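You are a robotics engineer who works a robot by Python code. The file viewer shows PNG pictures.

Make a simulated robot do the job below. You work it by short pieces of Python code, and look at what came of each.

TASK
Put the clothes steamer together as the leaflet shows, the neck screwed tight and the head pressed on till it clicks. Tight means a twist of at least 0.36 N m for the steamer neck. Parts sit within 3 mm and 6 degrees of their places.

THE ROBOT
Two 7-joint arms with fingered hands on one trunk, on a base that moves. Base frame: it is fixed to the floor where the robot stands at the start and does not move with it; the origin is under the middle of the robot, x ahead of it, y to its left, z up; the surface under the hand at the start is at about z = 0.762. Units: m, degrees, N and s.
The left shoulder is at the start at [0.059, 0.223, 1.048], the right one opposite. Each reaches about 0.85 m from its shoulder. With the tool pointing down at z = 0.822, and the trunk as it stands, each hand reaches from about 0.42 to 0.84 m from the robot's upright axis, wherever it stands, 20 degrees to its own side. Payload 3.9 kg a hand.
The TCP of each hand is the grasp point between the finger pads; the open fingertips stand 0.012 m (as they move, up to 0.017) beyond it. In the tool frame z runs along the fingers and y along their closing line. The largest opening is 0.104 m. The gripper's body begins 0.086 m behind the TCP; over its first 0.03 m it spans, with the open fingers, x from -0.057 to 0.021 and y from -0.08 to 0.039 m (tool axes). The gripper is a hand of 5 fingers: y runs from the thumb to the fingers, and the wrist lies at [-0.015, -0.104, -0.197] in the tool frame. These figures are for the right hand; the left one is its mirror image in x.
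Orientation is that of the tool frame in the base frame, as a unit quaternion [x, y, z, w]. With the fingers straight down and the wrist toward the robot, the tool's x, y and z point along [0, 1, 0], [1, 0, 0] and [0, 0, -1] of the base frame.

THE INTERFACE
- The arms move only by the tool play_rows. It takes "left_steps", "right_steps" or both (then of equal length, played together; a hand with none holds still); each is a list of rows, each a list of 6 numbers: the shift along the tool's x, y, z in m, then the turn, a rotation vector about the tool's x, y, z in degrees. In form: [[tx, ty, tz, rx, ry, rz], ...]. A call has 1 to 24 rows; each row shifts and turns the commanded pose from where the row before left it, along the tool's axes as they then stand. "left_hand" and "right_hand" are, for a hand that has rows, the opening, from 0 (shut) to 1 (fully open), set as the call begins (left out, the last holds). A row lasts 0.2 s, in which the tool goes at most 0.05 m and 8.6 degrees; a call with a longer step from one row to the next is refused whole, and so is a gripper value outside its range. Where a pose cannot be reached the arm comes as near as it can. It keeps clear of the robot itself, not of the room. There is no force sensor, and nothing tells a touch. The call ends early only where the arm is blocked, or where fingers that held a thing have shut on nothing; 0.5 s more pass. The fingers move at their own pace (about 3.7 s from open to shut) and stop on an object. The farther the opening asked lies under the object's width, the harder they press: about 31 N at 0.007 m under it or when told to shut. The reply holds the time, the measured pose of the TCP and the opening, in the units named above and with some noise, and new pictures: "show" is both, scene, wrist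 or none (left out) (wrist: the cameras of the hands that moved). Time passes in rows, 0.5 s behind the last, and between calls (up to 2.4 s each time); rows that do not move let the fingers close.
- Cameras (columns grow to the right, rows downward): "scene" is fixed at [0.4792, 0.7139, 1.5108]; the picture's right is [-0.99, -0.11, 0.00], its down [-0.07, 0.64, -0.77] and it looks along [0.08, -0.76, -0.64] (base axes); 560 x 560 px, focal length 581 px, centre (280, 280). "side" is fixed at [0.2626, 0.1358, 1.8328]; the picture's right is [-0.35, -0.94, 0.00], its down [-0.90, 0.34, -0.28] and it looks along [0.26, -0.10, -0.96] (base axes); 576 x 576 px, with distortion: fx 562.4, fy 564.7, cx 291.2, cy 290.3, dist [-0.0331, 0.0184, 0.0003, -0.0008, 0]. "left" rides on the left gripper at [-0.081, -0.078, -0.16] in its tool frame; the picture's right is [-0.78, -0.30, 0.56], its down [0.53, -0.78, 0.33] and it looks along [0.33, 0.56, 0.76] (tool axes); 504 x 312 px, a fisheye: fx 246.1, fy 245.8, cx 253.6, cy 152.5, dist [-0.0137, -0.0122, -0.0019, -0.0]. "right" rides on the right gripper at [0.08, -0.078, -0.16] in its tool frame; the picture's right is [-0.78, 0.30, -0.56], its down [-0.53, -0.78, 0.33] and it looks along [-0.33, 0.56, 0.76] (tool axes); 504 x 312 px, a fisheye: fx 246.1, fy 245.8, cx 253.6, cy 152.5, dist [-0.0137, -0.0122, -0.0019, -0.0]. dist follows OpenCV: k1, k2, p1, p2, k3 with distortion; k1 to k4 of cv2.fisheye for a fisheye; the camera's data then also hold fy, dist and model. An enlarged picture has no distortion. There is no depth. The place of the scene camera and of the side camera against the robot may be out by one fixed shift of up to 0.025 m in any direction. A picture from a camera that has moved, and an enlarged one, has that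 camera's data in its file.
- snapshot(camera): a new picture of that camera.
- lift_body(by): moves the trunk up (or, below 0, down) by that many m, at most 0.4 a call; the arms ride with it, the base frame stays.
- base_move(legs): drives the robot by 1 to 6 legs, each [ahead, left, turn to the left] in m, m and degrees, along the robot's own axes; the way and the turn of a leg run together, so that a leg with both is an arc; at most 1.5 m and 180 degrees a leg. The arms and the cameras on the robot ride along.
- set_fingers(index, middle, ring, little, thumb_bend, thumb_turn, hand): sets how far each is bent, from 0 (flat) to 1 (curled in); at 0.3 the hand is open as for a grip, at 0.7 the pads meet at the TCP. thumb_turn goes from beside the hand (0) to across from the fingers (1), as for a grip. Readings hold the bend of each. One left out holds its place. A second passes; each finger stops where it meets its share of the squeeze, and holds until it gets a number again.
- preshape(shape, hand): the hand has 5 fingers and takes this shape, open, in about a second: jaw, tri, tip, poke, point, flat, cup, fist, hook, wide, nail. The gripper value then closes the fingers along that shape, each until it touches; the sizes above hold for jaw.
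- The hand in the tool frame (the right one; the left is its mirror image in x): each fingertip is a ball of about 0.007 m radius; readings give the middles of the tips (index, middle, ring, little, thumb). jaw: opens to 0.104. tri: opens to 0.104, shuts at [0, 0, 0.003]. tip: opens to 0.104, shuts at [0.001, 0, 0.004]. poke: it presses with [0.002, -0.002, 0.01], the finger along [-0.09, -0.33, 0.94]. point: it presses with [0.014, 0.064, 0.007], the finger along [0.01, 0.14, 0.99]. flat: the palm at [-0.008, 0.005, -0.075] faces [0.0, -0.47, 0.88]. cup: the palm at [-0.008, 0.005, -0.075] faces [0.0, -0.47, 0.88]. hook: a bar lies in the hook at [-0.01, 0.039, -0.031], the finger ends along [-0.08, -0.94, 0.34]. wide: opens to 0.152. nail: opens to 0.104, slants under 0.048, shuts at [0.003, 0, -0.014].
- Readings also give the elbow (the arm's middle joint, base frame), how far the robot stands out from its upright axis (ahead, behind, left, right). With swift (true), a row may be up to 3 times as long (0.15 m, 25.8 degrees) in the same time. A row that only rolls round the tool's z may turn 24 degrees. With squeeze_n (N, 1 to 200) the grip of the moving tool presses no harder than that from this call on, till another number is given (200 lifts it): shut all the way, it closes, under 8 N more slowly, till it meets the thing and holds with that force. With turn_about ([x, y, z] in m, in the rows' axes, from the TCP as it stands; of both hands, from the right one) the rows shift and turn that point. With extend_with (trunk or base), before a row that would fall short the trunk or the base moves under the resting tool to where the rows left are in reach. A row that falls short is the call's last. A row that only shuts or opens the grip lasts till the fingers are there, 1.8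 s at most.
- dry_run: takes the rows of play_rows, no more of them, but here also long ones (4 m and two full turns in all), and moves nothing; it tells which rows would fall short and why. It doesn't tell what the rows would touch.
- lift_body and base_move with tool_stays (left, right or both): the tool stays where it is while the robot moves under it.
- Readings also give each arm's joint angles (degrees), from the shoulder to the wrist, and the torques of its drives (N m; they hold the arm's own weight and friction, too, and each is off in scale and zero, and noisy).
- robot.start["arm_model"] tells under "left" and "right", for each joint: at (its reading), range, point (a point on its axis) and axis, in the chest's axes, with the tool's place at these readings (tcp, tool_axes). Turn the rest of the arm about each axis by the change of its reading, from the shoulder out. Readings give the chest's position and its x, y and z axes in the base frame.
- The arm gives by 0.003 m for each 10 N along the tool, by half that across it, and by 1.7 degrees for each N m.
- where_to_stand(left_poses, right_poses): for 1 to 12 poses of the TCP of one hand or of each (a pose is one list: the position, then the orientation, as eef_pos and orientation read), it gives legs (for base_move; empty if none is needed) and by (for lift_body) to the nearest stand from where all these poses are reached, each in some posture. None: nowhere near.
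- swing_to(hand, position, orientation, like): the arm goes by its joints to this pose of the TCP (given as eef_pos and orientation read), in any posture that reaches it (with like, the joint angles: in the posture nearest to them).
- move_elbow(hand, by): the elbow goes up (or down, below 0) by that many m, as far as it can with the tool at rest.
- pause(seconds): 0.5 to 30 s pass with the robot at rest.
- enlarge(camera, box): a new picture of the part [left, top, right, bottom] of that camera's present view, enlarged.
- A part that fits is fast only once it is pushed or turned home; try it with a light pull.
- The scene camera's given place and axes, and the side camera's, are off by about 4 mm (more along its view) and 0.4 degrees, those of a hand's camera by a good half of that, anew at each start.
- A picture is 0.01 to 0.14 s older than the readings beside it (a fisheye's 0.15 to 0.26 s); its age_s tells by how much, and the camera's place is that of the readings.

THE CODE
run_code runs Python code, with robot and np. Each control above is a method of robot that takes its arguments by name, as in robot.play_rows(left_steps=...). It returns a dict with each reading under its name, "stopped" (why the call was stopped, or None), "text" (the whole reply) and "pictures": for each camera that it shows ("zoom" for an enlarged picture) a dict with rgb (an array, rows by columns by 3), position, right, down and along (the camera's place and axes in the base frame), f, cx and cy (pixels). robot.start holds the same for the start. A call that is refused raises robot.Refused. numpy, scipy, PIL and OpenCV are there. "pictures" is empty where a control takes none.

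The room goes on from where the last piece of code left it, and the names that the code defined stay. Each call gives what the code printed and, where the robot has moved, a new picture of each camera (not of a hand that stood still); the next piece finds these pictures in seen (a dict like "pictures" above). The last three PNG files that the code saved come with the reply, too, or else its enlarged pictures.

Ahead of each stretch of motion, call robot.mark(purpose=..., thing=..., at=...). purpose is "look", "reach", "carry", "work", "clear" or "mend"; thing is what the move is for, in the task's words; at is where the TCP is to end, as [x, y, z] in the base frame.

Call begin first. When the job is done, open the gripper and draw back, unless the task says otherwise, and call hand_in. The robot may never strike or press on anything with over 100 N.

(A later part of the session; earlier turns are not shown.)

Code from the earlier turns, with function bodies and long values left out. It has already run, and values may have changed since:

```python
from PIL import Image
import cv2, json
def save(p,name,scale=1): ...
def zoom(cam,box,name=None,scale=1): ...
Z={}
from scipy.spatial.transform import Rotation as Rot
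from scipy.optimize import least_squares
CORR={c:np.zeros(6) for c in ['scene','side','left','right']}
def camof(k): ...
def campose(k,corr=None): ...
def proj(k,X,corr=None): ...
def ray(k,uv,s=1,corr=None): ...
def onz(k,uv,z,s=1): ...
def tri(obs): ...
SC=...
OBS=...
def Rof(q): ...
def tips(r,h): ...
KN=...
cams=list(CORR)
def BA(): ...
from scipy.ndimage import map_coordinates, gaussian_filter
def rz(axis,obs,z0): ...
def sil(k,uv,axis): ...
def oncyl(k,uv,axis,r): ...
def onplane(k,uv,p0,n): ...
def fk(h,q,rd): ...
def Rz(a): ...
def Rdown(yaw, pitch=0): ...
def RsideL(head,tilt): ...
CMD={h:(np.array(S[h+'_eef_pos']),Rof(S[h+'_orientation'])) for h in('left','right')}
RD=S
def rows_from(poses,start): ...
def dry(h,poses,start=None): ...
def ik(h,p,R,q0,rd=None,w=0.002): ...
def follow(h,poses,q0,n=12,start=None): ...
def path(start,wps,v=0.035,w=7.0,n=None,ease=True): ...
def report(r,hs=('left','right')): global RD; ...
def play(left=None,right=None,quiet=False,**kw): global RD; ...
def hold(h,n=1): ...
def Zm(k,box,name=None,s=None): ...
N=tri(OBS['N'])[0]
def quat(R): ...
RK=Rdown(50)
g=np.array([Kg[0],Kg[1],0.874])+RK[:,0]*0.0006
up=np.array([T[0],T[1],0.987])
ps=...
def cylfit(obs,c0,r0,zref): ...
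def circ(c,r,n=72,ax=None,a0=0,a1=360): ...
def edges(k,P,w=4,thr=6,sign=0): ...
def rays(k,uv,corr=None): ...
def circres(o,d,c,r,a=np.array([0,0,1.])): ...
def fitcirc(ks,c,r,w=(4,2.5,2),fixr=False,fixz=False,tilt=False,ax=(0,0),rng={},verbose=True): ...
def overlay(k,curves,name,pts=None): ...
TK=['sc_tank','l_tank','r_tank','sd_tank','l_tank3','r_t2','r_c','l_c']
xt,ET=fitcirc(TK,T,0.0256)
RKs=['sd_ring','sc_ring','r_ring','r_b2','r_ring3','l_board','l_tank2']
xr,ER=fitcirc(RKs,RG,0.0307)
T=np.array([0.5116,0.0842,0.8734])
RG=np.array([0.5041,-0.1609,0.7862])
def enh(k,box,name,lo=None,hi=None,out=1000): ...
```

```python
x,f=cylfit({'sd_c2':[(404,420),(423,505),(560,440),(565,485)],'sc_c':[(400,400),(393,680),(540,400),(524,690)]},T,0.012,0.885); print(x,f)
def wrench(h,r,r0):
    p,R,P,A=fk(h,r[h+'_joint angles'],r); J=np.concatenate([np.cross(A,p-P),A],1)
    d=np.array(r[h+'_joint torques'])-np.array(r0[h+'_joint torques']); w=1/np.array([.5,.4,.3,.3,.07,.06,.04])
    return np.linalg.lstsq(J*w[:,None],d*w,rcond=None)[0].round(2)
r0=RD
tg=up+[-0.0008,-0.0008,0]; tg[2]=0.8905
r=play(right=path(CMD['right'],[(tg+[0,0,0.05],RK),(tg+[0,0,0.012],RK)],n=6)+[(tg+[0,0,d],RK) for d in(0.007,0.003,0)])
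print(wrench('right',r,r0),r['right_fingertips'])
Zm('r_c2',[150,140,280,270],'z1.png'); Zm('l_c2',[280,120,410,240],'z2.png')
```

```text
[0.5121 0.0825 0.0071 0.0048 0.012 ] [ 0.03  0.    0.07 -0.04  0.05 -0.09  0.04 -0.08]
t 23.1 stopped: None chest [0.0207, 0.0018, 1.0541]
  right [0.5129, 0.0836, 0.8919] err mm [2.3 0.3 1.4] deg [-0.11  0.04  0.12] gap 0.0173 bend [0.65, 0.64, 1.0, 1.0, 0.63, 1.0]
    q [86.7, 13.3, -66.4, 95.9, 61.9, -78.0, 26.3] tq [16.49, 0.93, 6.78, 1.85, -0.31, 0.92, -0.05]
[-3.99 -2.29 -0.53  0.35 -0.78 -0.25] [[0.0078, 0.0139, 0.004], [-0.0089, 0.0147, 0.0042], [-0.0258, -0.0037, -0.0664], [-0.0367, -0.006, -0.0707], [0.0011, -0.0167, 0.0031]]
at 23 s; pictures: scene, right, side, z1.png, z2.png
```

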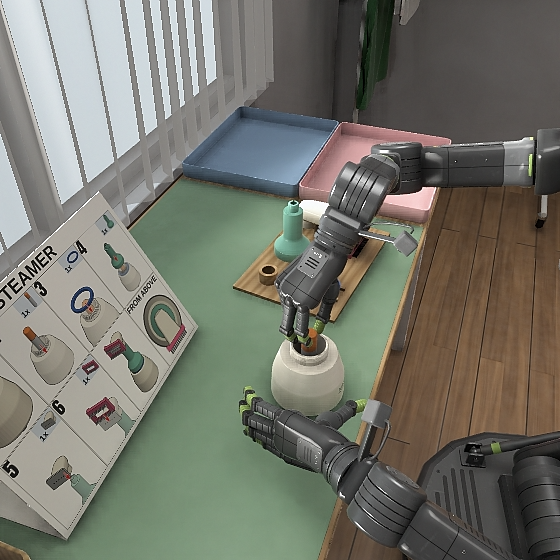

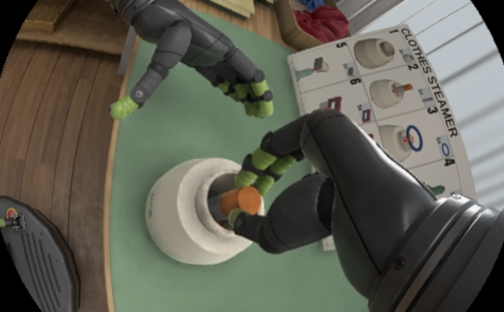

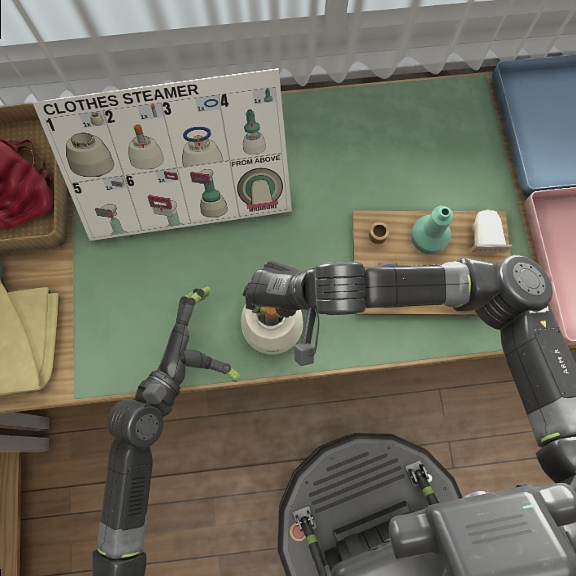

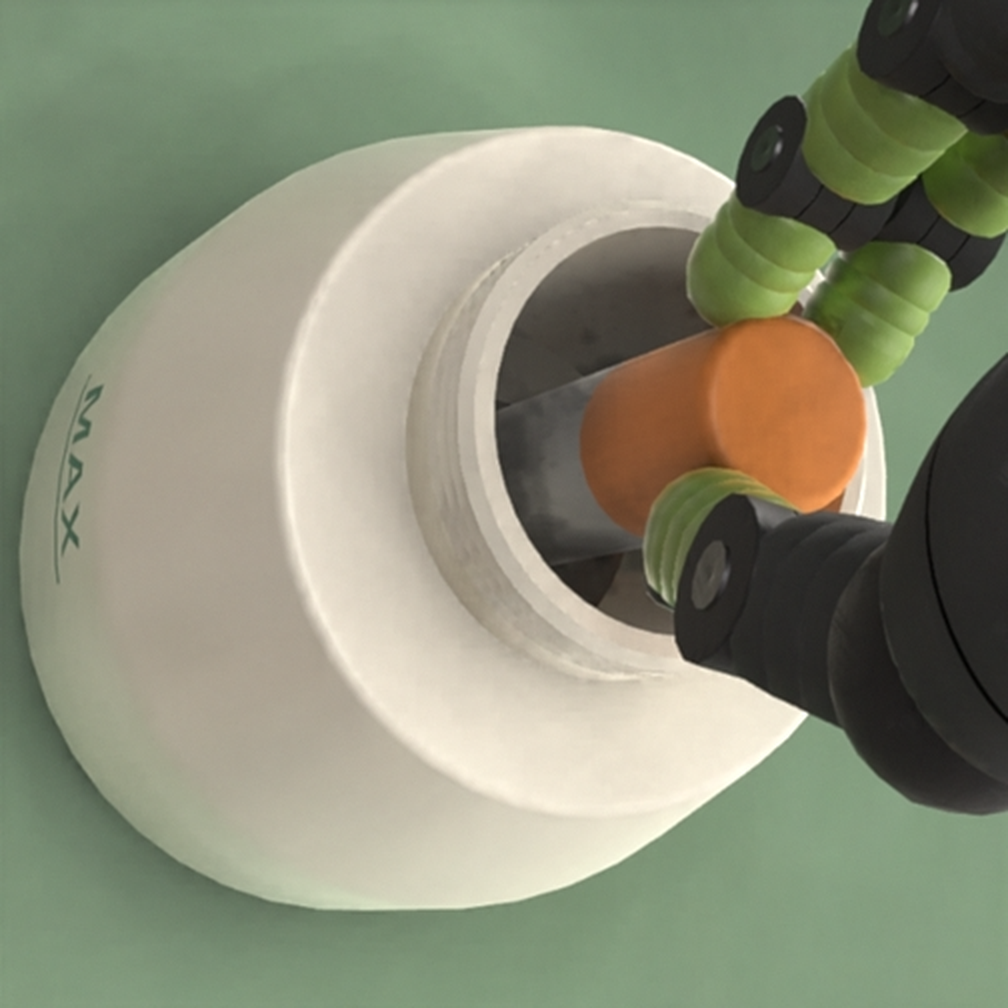

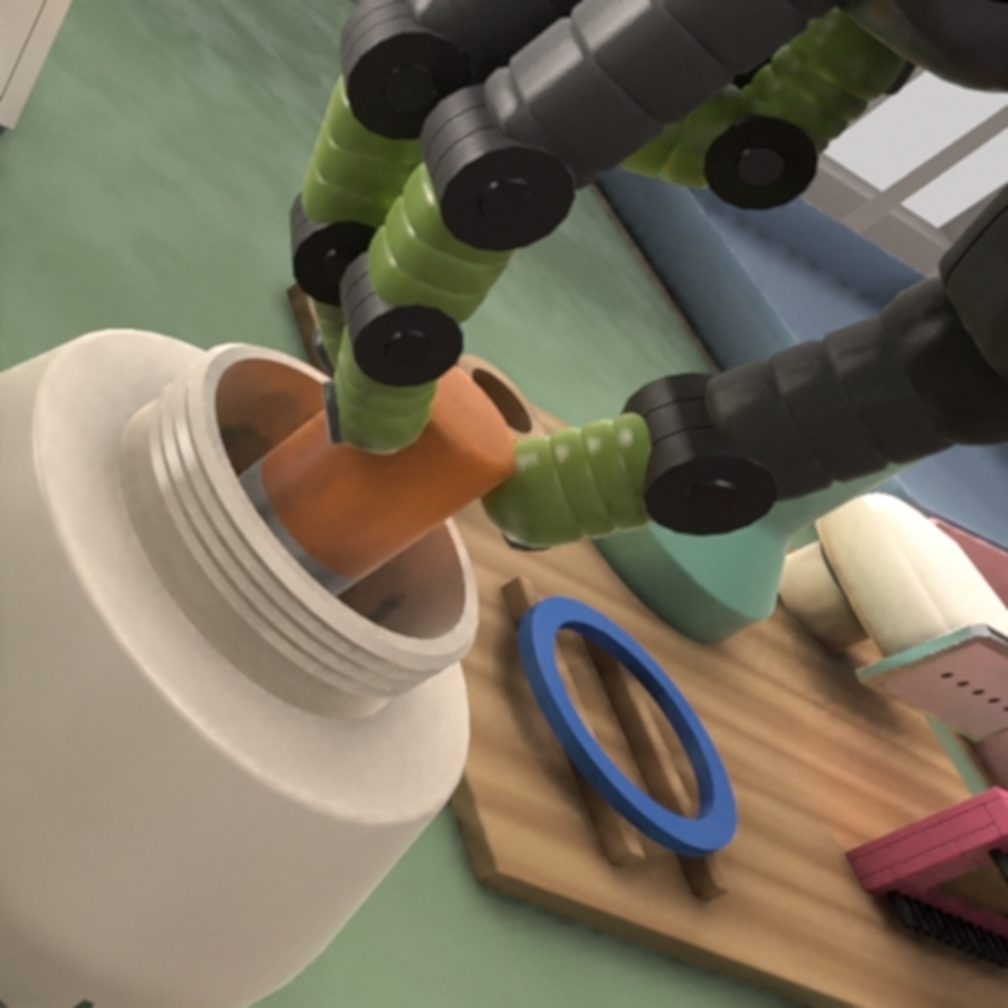

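```python
r1=RD
robot.mark(purpose='work',thing='steamer cartridge',at=(tg+[-0.001,0,-0.003]).tolist())
r=play(right=[(tg+[-0.0005,0,-0.0015],RK),(tg+[-0.001,0,-0.003],RK)])
print(wrench('right',r,r1),r['right_fingertips'])
Zm('l_c3',[280,120,410,240],'z2.png')
```

```text
t 23.8 stopped: None chest [0.0206, 0.0017, 1.0541]
  right [0.5116, 0.0836, 0.8884] err mm [2.  0.3 0.9] deg [-0.15 -0.07  0.12] gap 0.0172 bend [0.65, 0.64, 1.0, 1.0, 0.63, 1.0]
    q [86.4, 13.4, -66.6, 96.3, 61.6, -77.9, 26.5] tq [16.64, 1.08, 6.34, 1.96, -0.32, 0.89, 0.01]
[-0.86 -0.26 -0.8   0.11 -0.2  -0.13] [[0.0078, 0.0139, 0.004], [-0.0089, 0.0147, 0.0042], [-0.0258, -0.0037, -0.0664], [-0.0367, -0.006, -0.0707], [0.0011, -0.0167, 0.0031]]
at 24 s; pictures: scene, side, z2.png
```

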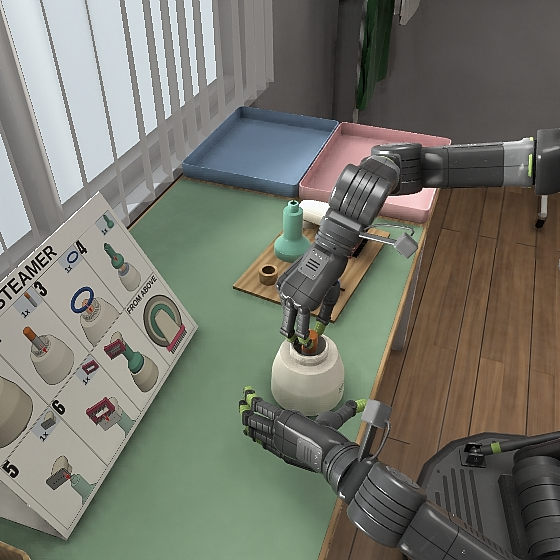

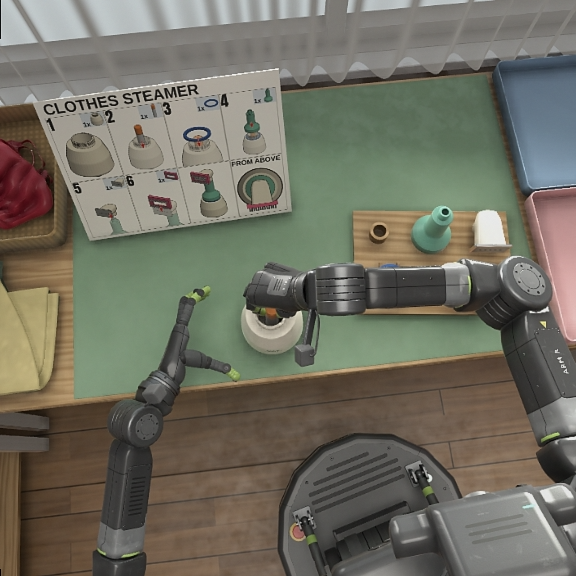

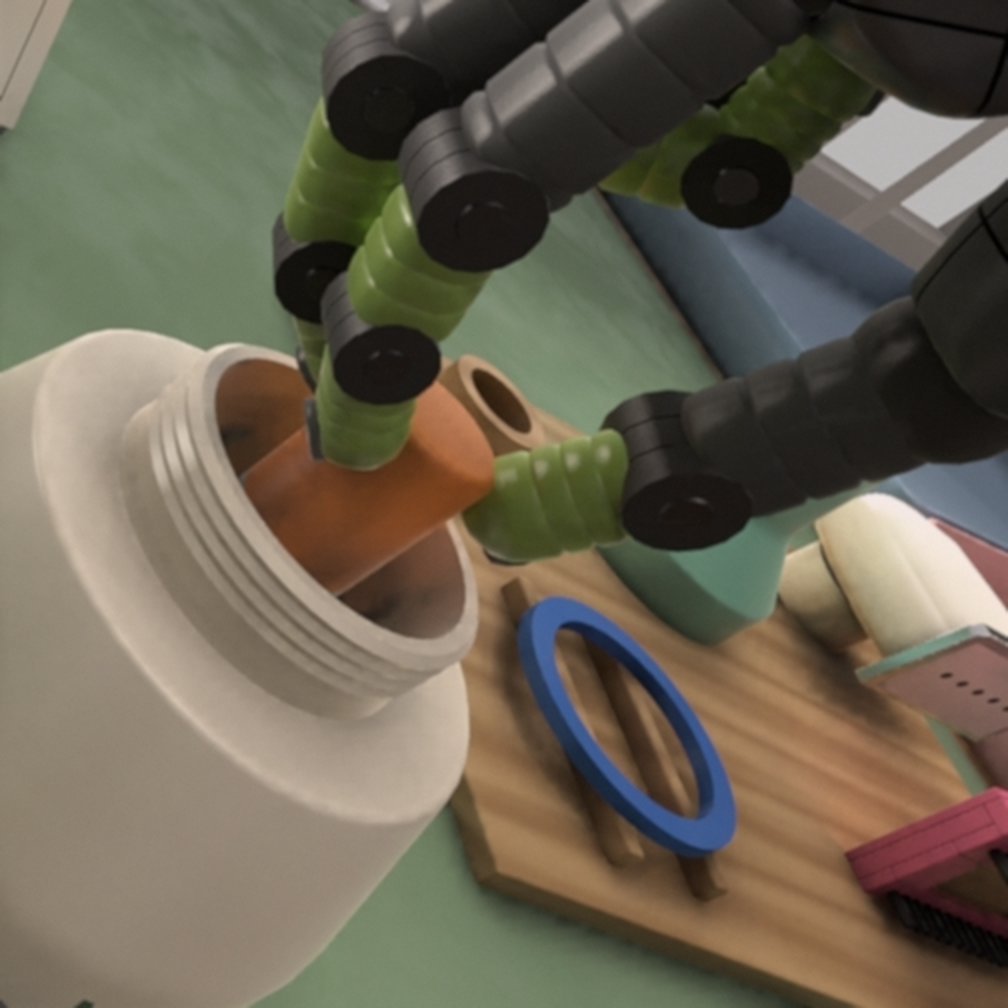

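```python
r1=RD
robot.mark(purpose='work',thing='steamer cartridge',at=(tg+[-0.001,0,-0.0065]).tolist())
r=play(right=[(tg+[-0.001,0.0003,-0.005],RK),(tg+[-0.001,0.0006,-0.0065],RK)])
print(wrench('right',r,r1),r['right_fingertips'])
Zm('l_c3',[280,120,410,240],'z2.png')
```

```text
t 24.7 stopped: None chest [0.0202, 0.0017, 1.0542]
  right [0.5108, 0.0841, 0.8864] err mm [1.2 0.2 2.4] deg [-0.08 -0.22  0.12] gap 0.0177 bend [0.66, 0.64, 1.0, 1.0, 0.63, 1.0]
    q [86.1, 13.3, -66.7, 96.1, 61.3, -77.6, 26.5] tq [15.2, 1.1, 5.59, 1.41, -0.11, 0.37, -0.13]
[ 1.42  0.58 -1.41 -0.48  0.5   0.2 ] [[0.0091, 0.0132, 0.0038], [-0.0094, 0.0145, 0.0036], [-0.0258, -0.0037, -0.0664], [-0.0367, -0.006, -0.0707], [0.0011, -0.0167, 0.0031]]
at 25 s; pictures: scene, side, z2.png
```

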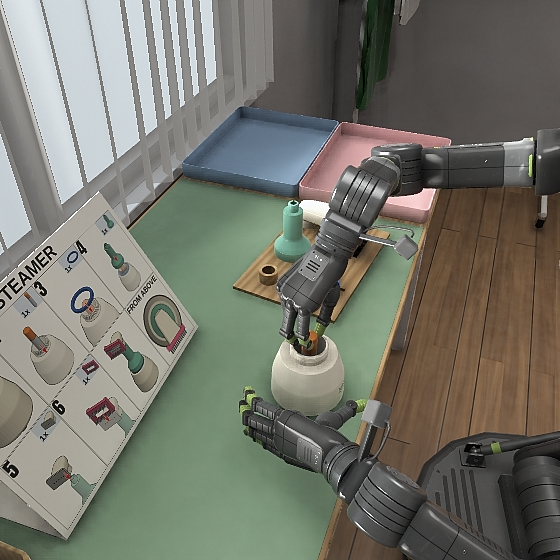

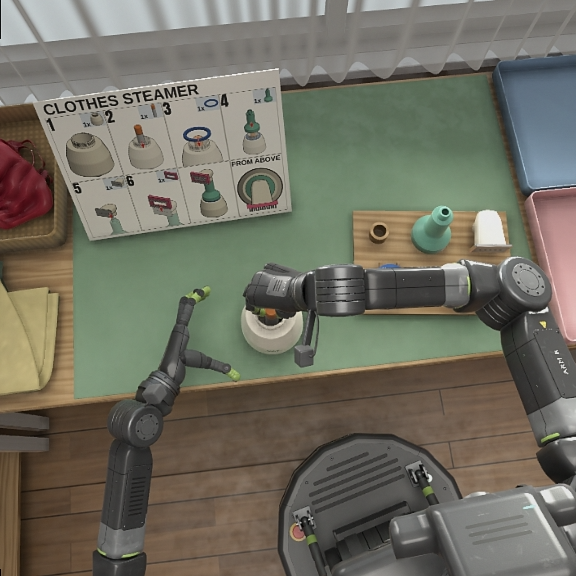

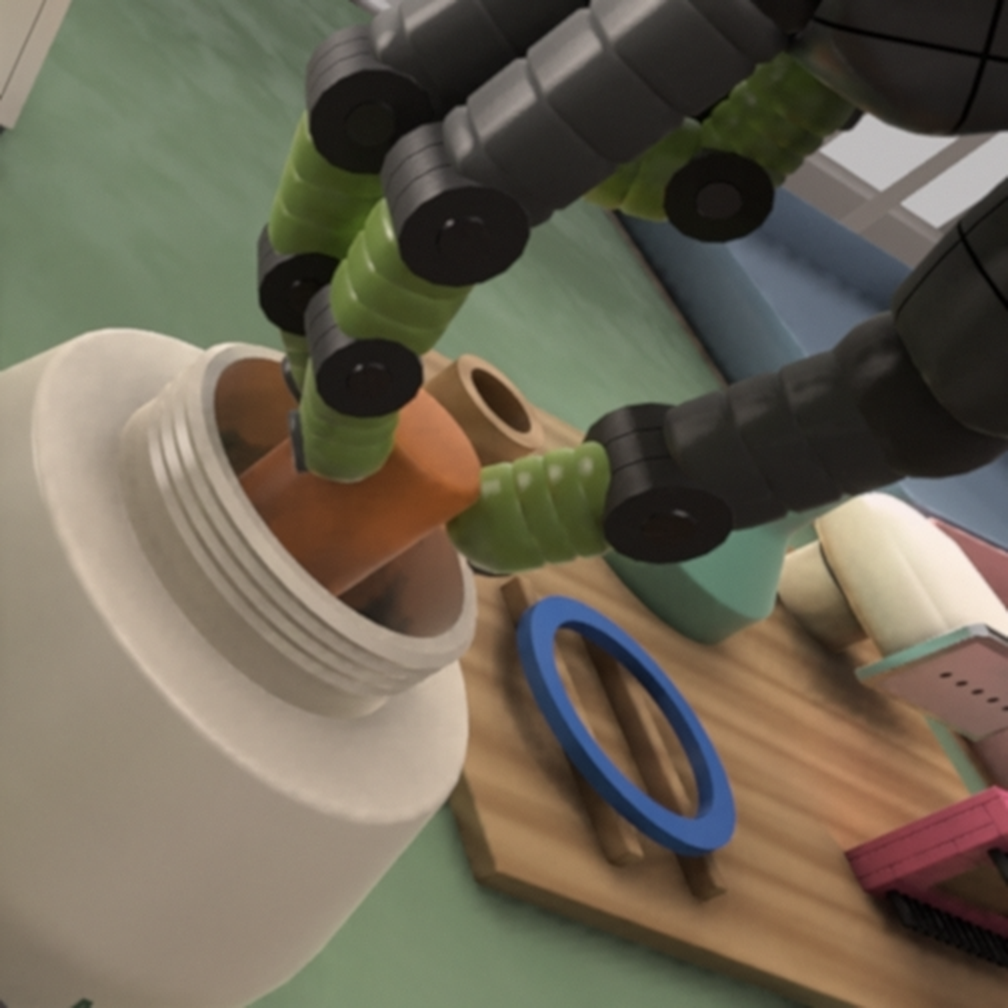

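```python
def force(h,r,r0):
    p,R,P,A=fk(h,r[h+'_joint angles'],r); J=np.cross(A,p-P)
    d=np.array(r[h+'_joint torques'])-np.array(r0[h+'_joint torques']); w=1/np.array([.5,.4,.3,.3,.1,.08,.06])
    return np.linalg.lstsq(J*w[:,None],d*w,rcond=None)[0].round(1)
print(force('right',RD,r1))
A_,B_,C_=[tri(OBS[n])[0] for n in 'ABC']
BY=np.degrees(np.arctan2(*(B_-C_)[1::-1])); print('board yaw',BY,np.degrees(np.arctan2(*(A_-B_)[1::-1]))+90)
RB=Rdown(BY)
p0=CMD['right'][0]
robot.mark(purpose='clear',thing='steamer cartridge',at=(p0+[0,0,0.0015]).tolist())
r=play(right=[(p0+[0,0,0.0008],RK),(p0+[0,0,0.0015],RK)],right_hand=0.93)
print(r['right_fingertips'])
if r['right_finger_gap']>0.026:
    pre=np.array([RG[0],RG[1],0.803])
    robot.mark(purpose='reach',thing='steamer seal ring',at=[RG[0],RG[1],0.786])
    r=play(right=path(CMD['right'],[(p0+[0,0,0.03],RK),(p0+[0,-0.04,0.048],Rdown(53)),(np.array([0.506,-0.09,0.9]),Rdown(63)),(pre+[0,0,0.025],RB),(pre,RB)],v=0.026))
    print(r['right_fingertips'])
    Zm('sc_g',[273,228,369,324],'z1.png'); Zm('sd_g',[343,230,439,326],'z2.png'); Zm('sd_t',[224,262,320,358],'z3.png'); Zm('sc_t',[262,305,358,401])
```

```text
[-0.8 -1.3 -2.3]
board yaw 69.03056212919152 69.02098319991441
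t 27.0 stopped: None chest [0.0206, 0.0017, 1.0541]
  right [0.5103, 0.0834, 0.8853] err mm [ 0.7 -0.5 -0.2] deg [-0.15 -0.07  0.01] gap 0.096 bend [0.32, 0.33, 0.95, 0.96, 0.34, 0.98]
    q [86.1, 13.4, -66.7, 96.4, 61.3, -77.8, 26.7] tq [17.04, 0.5, 7.11, 1.79, -0.21, 0.85, 0.0]
[[0.0091, 0.0548, 0.0046], [-0.0089, 0.055, 0.0036], [-0.0254, -0.0069, -0.0557], [-0.0366, -0.008, -0.062], [0.0002, -0.0556, 0.0021]]
t 30.5 stopped: None chest [0.0216, 0.0007, 1.0533]
  right [0.504, -0.1595, 0.8045] err mm [-0.1  1.4  1.5] deg [ 0.2  -0.15 -0.01] gap 0.096 bend [0.32, 0.33, 0.95, 0.96, 0.34, 0.98]
    q [68.0, 49.4, -55.0, 103.1, 87.2, -69.2, -24.7] tq [14.41, 4.71, 7.21, 2.25, 0.31, 0.93, -0.05]
[[0.0091, 0.0548, 0.0046], [-0.0089, 0.055, 0.0036], [-0.0254, -0.0069, -0.0557], [-0.0366, -0.008, -0.062], [0.0002, -0.0556, 0.0021]]
at 30 s; pictures: scene, right, side, z1.png, z2.png, z3.png
```

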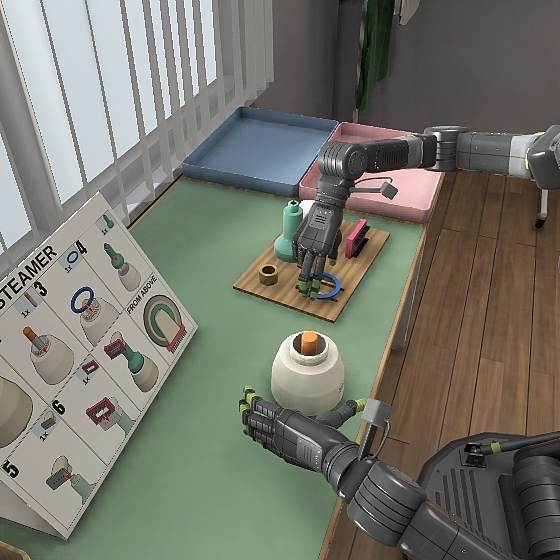

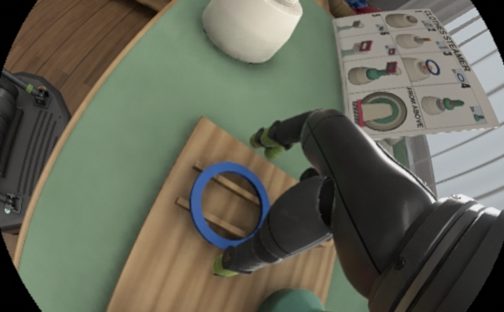

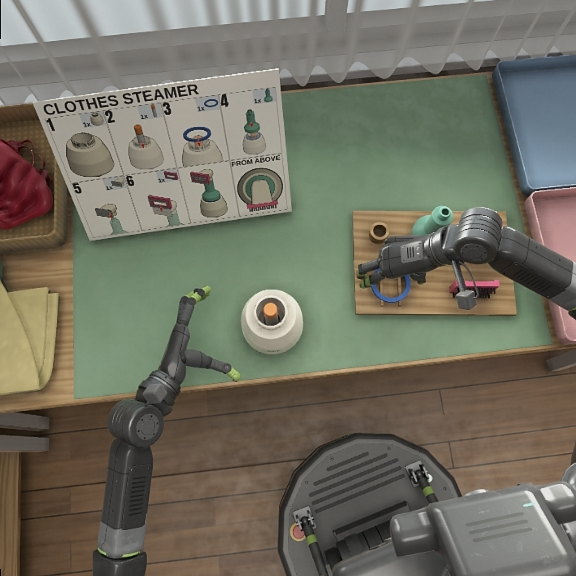

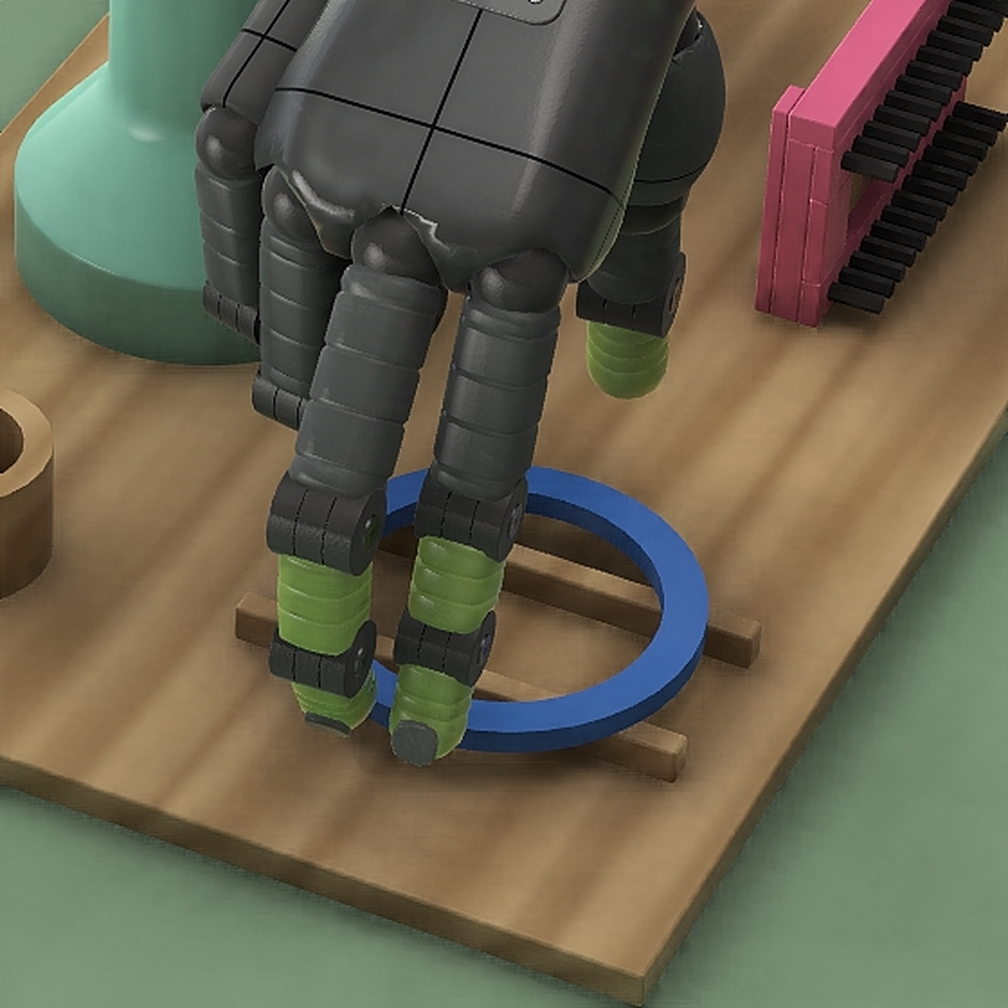

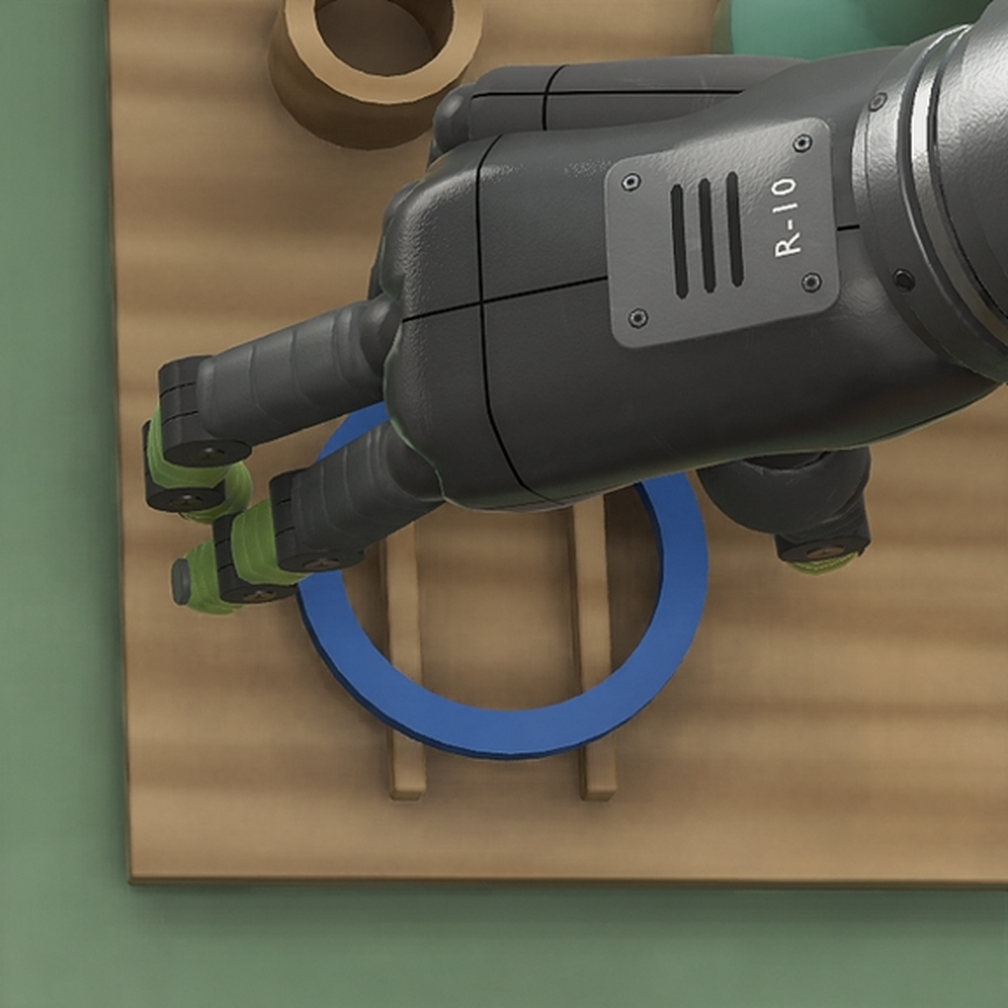

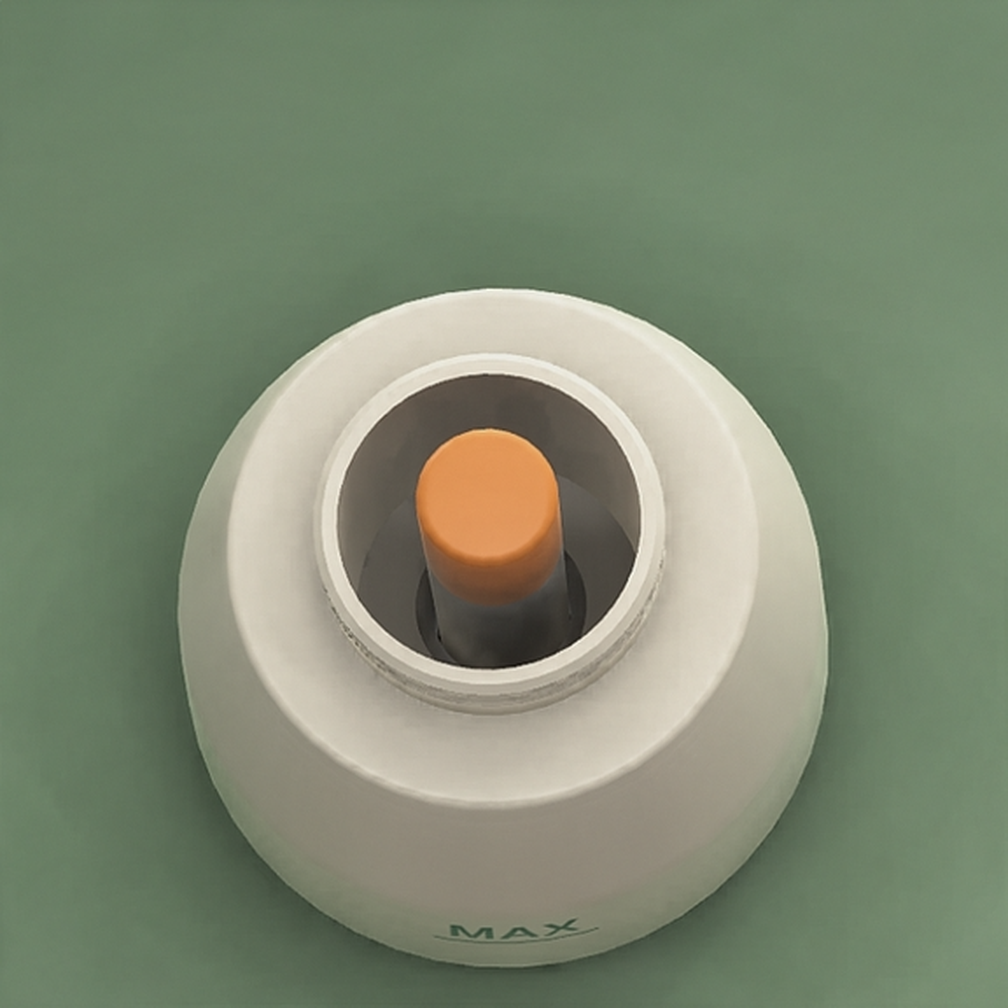

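```python
def ball(k,c,r):
    o,_=campose(k); d=(c-o)/np.linalg.norm(c-o); u=np.cross(d,[0,0,1.]); u/=np.linalg.norm(u); v=np.cross(d,u); a=np.linspace(0,2*np.pi,40)
    return c+r*(np.cos(a)[:,None]*u+np.sin(a)[:,None]*v)
Zm('l_g',[340,180,420,250]); Zm('r_g',[170,115,330,290])
tp=tips(RD,'right')[[0,1,4]]
for k,nm in(('sc_g','z1.png'),('l_g','z2.png'),('r_g','z3.png')):
    overlay(k,[ball(k,c,0.007) for c in tp]+[circ(RG,0.039,73,None,0,359.9)],nm)
print(proj('sd_g',tp)*1.75)
fitcirc(['sd_t','sc_t'],[T[0],T[1],0.888],0.0118,rng={'sc_t':(190,350),'sd_t':(-110,70)})
fitcirc(['sd_t','sc_t'],T,0.0257)
fitcirc(['sd_ring','sc_ring'],RG,0.039,rng={'sc_ring':(190,350),'sd_ring':(-130,30)})
fitcirc(['r_g'],RG,0.0304,fixr=True);
```

```text
[[212.8539 580.6965]
 [209.6667 486.1051]
 [810.3413 534.8669]]
['sd_t', 'sc_t'] [511.66  83.87 889.44  11.61] [0. 0.] med 0.1 167
['sd_t', 'sc_t'] [511.61  84.2  873.37  25.71] [0. 0.] med 0.07 172
['sd_ring', 'sc_ring'] [ 504.03 -160.82  786.07   38.78] [0. 0.] med 0.02 180
['r_g'] [ 504.98 -160.45  781.21   30.4 ] [0. 0.] med 0.03 90
at 30 s; pictures: z1.png, z2.png, z3.png
```

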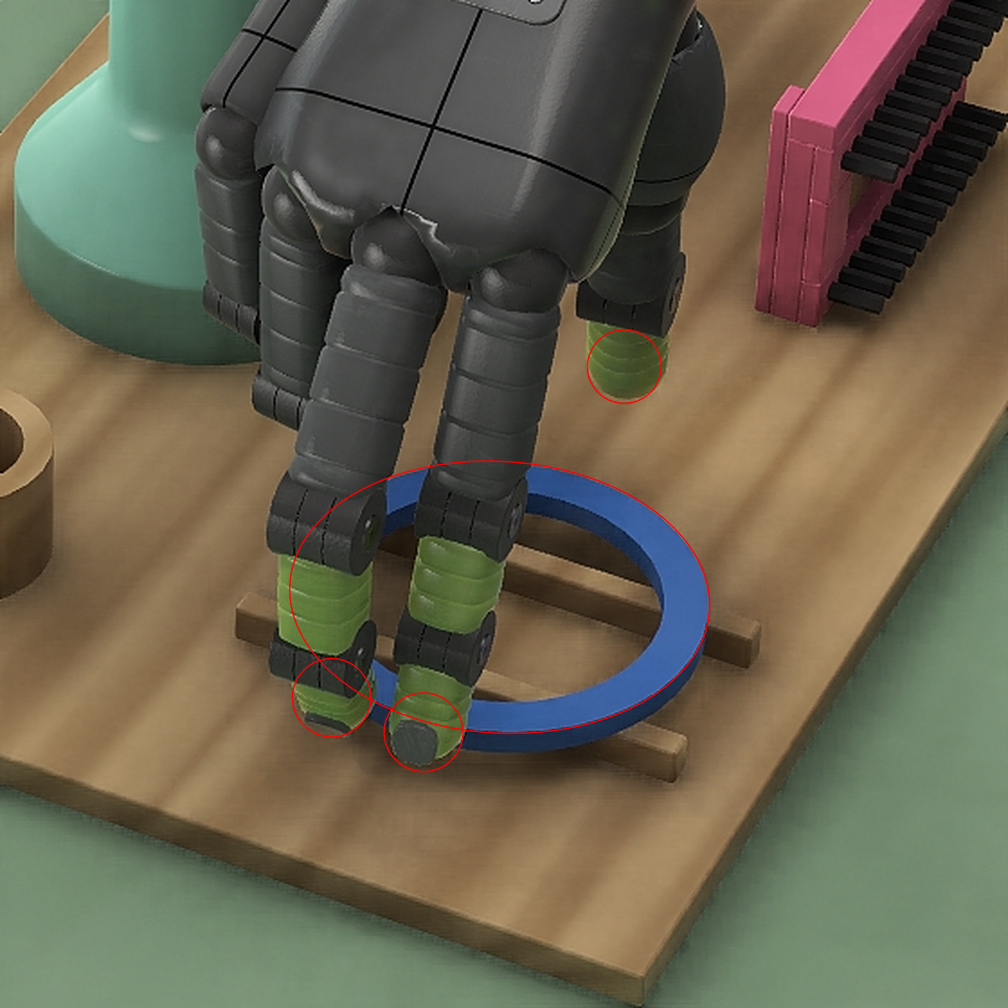

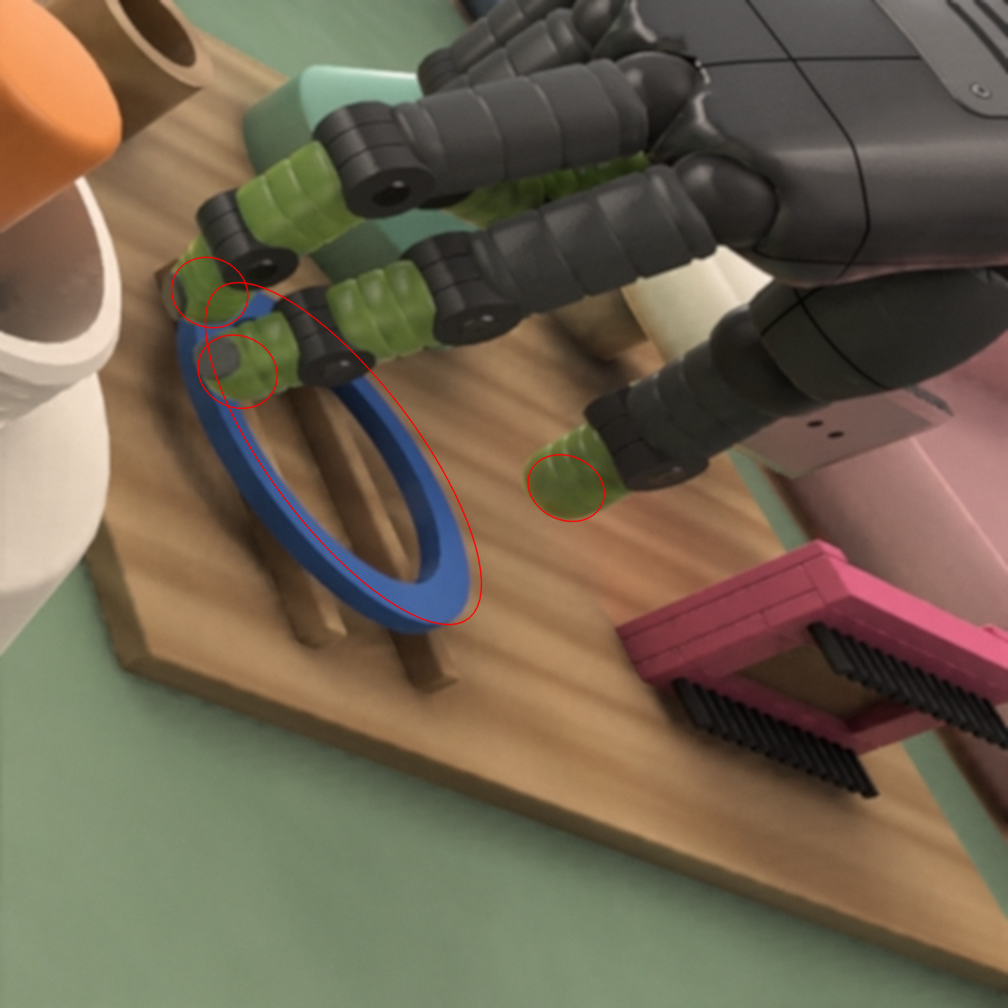

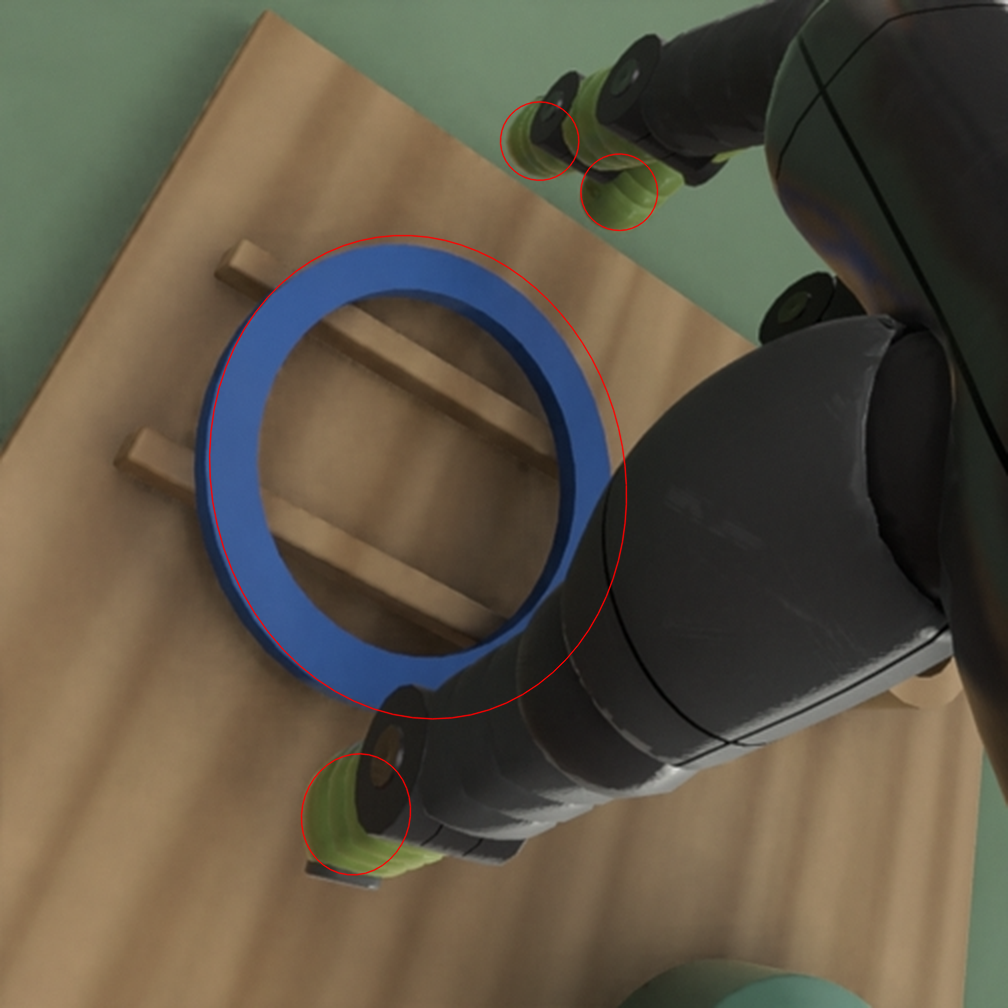

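```python
def viewcirc(k,c,r,pix=None,w=(2.5,2,1.5)):
    c=np.array(c,float)
    if pix is not None:
        o,d=rays(k,np.array(pix)/SC[k])
        s=least_squares(lambda x:circres(o,d,np.array([x[0],x[1],c[2]]),x[2])*1000,[c[0],c[1],r],x_scale=.001); c[:2]=s.x[:2]; r=s.x[2]
    x,E=fitcirc([k],c,r,w=w,fixz=True); e=E[k]; rr=circres(*rays(k,e),x[:3],x[3]); return e[abs(rr)<0.00025]
CE={'ring':{},'tank':{},'neck':{}}
for k in ['sd_ring','sc_ring','r_ring','r_b2','r_ring3','l_board','l_tank2','r_board']: CE['ring'][k]=viewcirc(k,RG,0.0304,w=(4,2.5,2))
CE['ring']['r_g']=viewcirc('r_g',RG,0.0304,[(258,440),(400,288),(577,490),(415,657),(283,565),(530,360)])
for k in ['sc_tank','l_tank','r_tank','sd_tank','r_t2']: CE['tank'][k]=viewcirc(k,T,0.0257,w=(4,2.5,2))
CE['tank']['r_c']=viewcirc('r_c',T,0.0257,[(248,525),(390,372),(390,683),(300,412),(500,632),(285,630)])
CE['tank']['l_c']=viewcirc('l_c',T,0.0257,[(124,510),(152,472),(317,655),(288,692),(180,622)])
CE['tank']['r_c2']=viewcirc('r_c2',T,0.0257,[(495,420),(660,227),(550,283),(550,570),(660,634)])
for k in ['sc_head','r_neck','r_b2','sd_head2','l_board']: CE['neck'][k]=viewcirc(k,N,0.007,w=(4,2.5,2))
OBS['B']['r_g']=(270,10); OBS['A']['l_c']=(190,408); OBS['B']['l_c']=(346,877)
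for n in('Rg','T'): OBS.pop(n,None)
KN+= [('sc_g',(627,361),tp[2],0.001),('sc_g',(428,727),tp[0],0.001),('sd_g',(215,577),tp[0],0.001),('sd_g',(213,486),tp[1],0.001)]
NU={}
def pkey(k): return (camof(k),)+tuple(np.round(Z[k]['position'],4))+tuple(np.round(Z[k]['along'],4))
def campose(k,corr=None):
    p=Z[k]; c=camof(k); corr=corr or {**CORR,**NU}; d=corr[c]
    if '_R' not in p:
        U,_,Vt=np.linalg.svd(np.stack([p['right'],p['down'],p['along']],1)); p['_R']=U@Vt; p['_k']=pkey(k)
    R=p['_R']
    if c in('left','right'): d=d+corr.get(p['_k'],0); pos=p['position']+R@d[:3]
    else: pos=p['position']+d[:3]
    return pos,R@cv2.Rodrigues(d[3:])[0]
CIR={'ring':np.array([*RG,0.0304]),'tank':np.array([*T,0.0257]),'neck':np.array([*N,0.007])}
def BA2():
    names=list(OBS); ks=set([k for n in OBS for k in OBS[n]]+[k for n in CE for k in CE[n]])
    pk=sorted(set(pkey(k) for k in ks if camof(k) in('left','right'))); keys=cams+pk; nk=6*len(keys)
    x0=np.concatenate([CORR[c] for c in cams]+[NU.get(p,np.zeros(6)) for p in pk]+[CORR['scene'][:3]]+[CIR[n] for n in CE]+[tri(OBS[n])[0] for n in names])
    def res(x):
        corr={c:x[6*i:6*i+6] for i,c in enumerate(keys)}; sh=x[nk:nk+3]; Cc=x[nk+3:nk+3+4*len(CE)].reshape(-1,4); P=x[nk+3+4*len(CE):].reshape(-1,3); r=[]
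        for c in cams:
            if c in('left','right'): r+= [corr[c][:3]/0.002,corr[c][3:]/np.radians(0.22)]
            else: r+=[(corr[c][:3]-sh)/0.005,corr[c][3:]/np.radians(0.35)]
        for c in pk: r+=[corr[c][:3]/0.0004,corr[c][3:]/np.radians(0.1)]
        r.append(sh/0.015)
        for n,X in zip(names,P):
            for k,uv in OBS[n].items():
                o,d=ray(k,uv,SC[k],corr); v=X-o; r.append((v-d*(v@d))/0.0005)
        zb=[P[names.index(n)][2] for n in 'ABC']; r.append((np.array(zb)-np.mean(zb))/0.0002)
        for n,cc in zip(CE,Cc):
            for k,e in CE[n].items(): r.append(circres(*rays(k,e[::4],corr),cc[:3],cc[3])/0.0003)
        for k,uv,X,sg in KN:
            o,d=ray(k,uv,SC[k],corr); v=X-o; r.append((v-d*(v@d))/sg)
        return np.concatenate(r)
    s=least_squares(res,x0,loss='soft_l1',f_scale=2,x_scale=0.001,max_nfev=15)
    for i,c in enumerate(keys):
        (CORR if c in cams else NU)[c]=s.x[6*i:6*i+6].copy(); print(c if c in cams else c[0],s.x[6*i:6*i+3]*1000,np.degrees(s.x[6*i+3:6*i+6]))
    for n,cc in zip(CE,s.x[nk+3:nk+3+4*len(CE)].reshape(-1,4)): CIR[n]=cc; print(n,cc)
    print('cost',s.cost)
BA2()
for n in OBS: print(n,tri(OBS[n])[0],[float(a) for a in tri(OBS[n])[1]])
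```

```text
['sd_ring'] [ 504.1  -160.9   786.2    30.44] [0. 0.] med 0.02 90
['sc_ring'] [ 504.04 -160.9   786.2    30.4 ] [0. 0.] med 0.03 90
['r_ring'] [ 502.41 -159.66  786.2    30.41] [0. 0.] med 0.02 90
['r_b2'] [ 503.72 -160.58  786.2    30.39] [0. 0.] med 0.06 90
['r_ring3'] [ 505.26 -161.11  786.2    30.11] [0. 0.] med 0.04 86
['l_board'] [ 504.58 -160.57  786.2    30.14] [0. 0.] med 0.05 90
['l_tank2'] [ 503.26 -158.99  786.2    30.11] [0. 0.] med 0.05 90
['r_board'] [ 504.07 -161.07  786.2    30.38] [0. 0.] med 0.05 90
['r_g'] [ 502.18 -161.59  786.2    29.56] [0. 0.] med 0.03 90
['sc_tank'] [511.74  84.21 873.4   25.71] [0. 0.] med 0.02 90
['l_tank'] [512.24  84.59 873.4   25.56] [0. 0.] med 0.01 90
['r_tank'] [511.89  83.99 873.4   25.7 ] [0. 0.] med 0.05 89
['sd_tank'] [511.49  84.22 873.4   25.72] [0. 0.] med 0.01 90
['r_t2'] [511.6   84.29 873.4   25.67] [0. 0.] med 0.05 90
['r_c'] [511.    88.31 873.4   25.43] [0. 0.] med 0.02 74
['l_c'] [511.21  90.59 873.4   25.01] [0. 0.] med 0.02 82
['r_c2'] [509.94  86.19 873.4   24.8 ] [0. 0.] med 0.02 51
['sc_head'] [ 569.74 -277.89  894.43    6.82] [0. 0.] med 0.01 90
['r_neck'] [ 569.79 -278.13  894.43    6.84] [0. 0.] med 0.01 90
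['r_b2'] [ 569.72 -277.71  894.43    6.74] [0. 0.] med 0.01 90
['sd_head2'] [ 569.64 -278.21  894.43    6.87] [0. 0.] med 0.01 90
['l_board'] [ 569.86 -277.95  894.43    6.47] [0. 0.] med 0.09 90
scene [11.454   0.0015 10.5698] [0.3128 0.1796 0.1515]
side [ 9.8072  2.1659 13.8445] [ 0.0696  0.0508 -0.0363]
left [-1.1675  2.0958 -2.8517] [ 0.2216  0.0082 -0.0511]
right [ 0.9546 -0.372  -0.557 ] [-0.0086  0.3083 -0.0162]
left [-0.0081  0.459   0.1747] [ 0.0272  0.0093 -0.0354]
left [-0.4668 -0.3704  0.0034] [ 0.0684 -0.0432  0.0208]
left [ 0.4121  0.0122 -0.2832] [-0.0525  0.0352  0.0036]
right [ 0.0892  0.5285 -0.0768] [-0.2036  0.018  -0.041 ]
right [ 0.0208 -0.2914 -0.3921] [0.0612 0.0255 0.0016]
right [ 0.0617 -0.0912 -0.6943] [ 0.0179  0.0184 -0.0161]
right [ 0.0784 -0.1733  0.3292] [0.1345 0.148  0.0372]
right [ 0.1168 -0.0526  0.1215] [ 0.0538 -0.0706  0.0567]
right [-0.1342  0.0691 -0.1513] [-0.0254 -0.0542 -0.002 ]
right [-0.2012  0.0618  1.1403] [-0.0794 -0.0094 -0.0385]
ring [ 0.5045 -0.1619  0.7837  0.0306]
tank [0.5125 0.0855 0.8707 0.0259]
neck [ 0.5702 -0.2799  0.8933  0.0068]
cost 91.97417133759943
A [ 0.6785 -0.1542  0.7705] [0.5, 0.2, 2.0, 0.3, 0.4, 0.4, 0.4, 0.5]
B [ 0.474  -0.0756  0.77  ] [0.7, 0.1, 0.9, 0.3, 0.2, 0.4, 0.0, 0.5, 0.3]
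C [ 0.3594 -0.3735  0.77  ] [0.2, 0.1, 0.3]
N [ 0.5701 -0.2797  0.8935] [0.5, 0.8, 0.1, 0.4, 0.2, 0.1, 0.1, 0.3]
K [ 0.6095 -0.1811  0.8754] [0.2, 0.4, 0.4, 0.1, 0.2]
LTR [ 0.8707 -0.0665  1.0273] [0.6, 0.5, 0.6]
LBR [ 0.7235 -0.035   0.7676] [0.5, 0.4, 0.6, 1.0, 0.4]
LBL [0.8092 0.3759 0.7684] [0.3, 0.1, 0.4]
G34 [0.8134 0.0578 0.8879] [0.2, 0.1, 0.3, 0.4]
G23 [0.8335 0.1561 0.8883] [1.2, 0.2, 0.9, 0.5]
G12 [0.8539 0.2546 0.8882] [0.4, 0.3, 1.0, 0.8]
GBR [ 0.7296 -0.0272  0.7742] [0.7, 1.3, 0.6]
bFL [ 0.4459 -0.2669  0.8202] [0.3, 0.2, 0.1]
bFR [ 0.4167 -0.3437  0.8208] [0.2, 0.4, 0.4, 1.1]
bBL [ 0.4583 -0.2713  0.8208] [0.1, 0.0, 0.1]
bBR [ 0.4286 -0.3485  0.8207] [0.1, 0.1, 0.1]
hc [ 0.4917 -0.3659  0.8088] [0.1, 0.2, 0.1, 0.3]
at 30 s; pictures: none, as the robot has not moved
```

```python
T=CIR['tank'][:3].copy(); RG=CIR['ring'][:3].copy(); N=CIR['neck'][:3].copy()
def meas(h): return np.array(RD[h+'_eef_pos']),Rof(RD[h+'_orientation'])
def corr_to(h,target): return CMD[h][0]+np.array(target)-meas(h)[0]
g=corr_to('right',[RG[0],RG[1],0.7835]); print(g)
robot.mark(purpose='reach',thing='steamer seal ring',at=[RG[0],RG[1],0.7835])
r=play(right=path(CMD['right'],[(g,RB)],n=3),right_hand=0.86)
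r=play(right=hold('right',1),right_hand=0,squeeze_n=10); print(r['right_fingertips'])
Zm('l_g2',[340,180,420,250],'z1.png'); Zm('r_g2',[170,115,330,290],'z2.png')
```

```text
[ 0.5046 -0.1633  0.782 ]
t 31.5 stopped: None chest [0.0216, 0.0007, 1.0533]
  right [0.5047, -0.1637, 0.7826] err mm [ 0.1 -0.4  0.6] deg [ 0.2  -0.15 -0.01] gap 0.0895 bend [0.36, 0.36, 0.95, 0.96, 0.36, 0.98]
    q [65.8, 49.4, -55.4, 101.9, 86.3, -67.2, -26.7] tq [14.07, 5.08, 6.57, 3.03, 0.27, 1.04, -0.02]
t 33.0 stopped: None chest [0.0216, 0.0007, 1.0533]
  right [0.5044, -0.1636, 0.7824] err mm [-0.2 -0.3  0.4] deg [ 0.2  -0.15 -0.01] gap 0.0709 bend [0.42, 0.43, 0.98, 0.99, 0.43, 0.99]
    q [65.7, 49.5, -55.5, 102.0, 86.2, -67.2, -26.7] tq [13.57, 4.58, 7.1, 2.41, 0.34, 0.89, -0.07]
[[0.0086, 0.0427, 0.0029], [-0.0095, 0.042, 0.0041], [-0.0245, -0.0065, -0.0605], [-0.036, -0.0067, -0.0659], [-0.0005, -0.0428, 0.0026]]
at 33 s; pictures: scene, right, side, z1.png, z2.png
```

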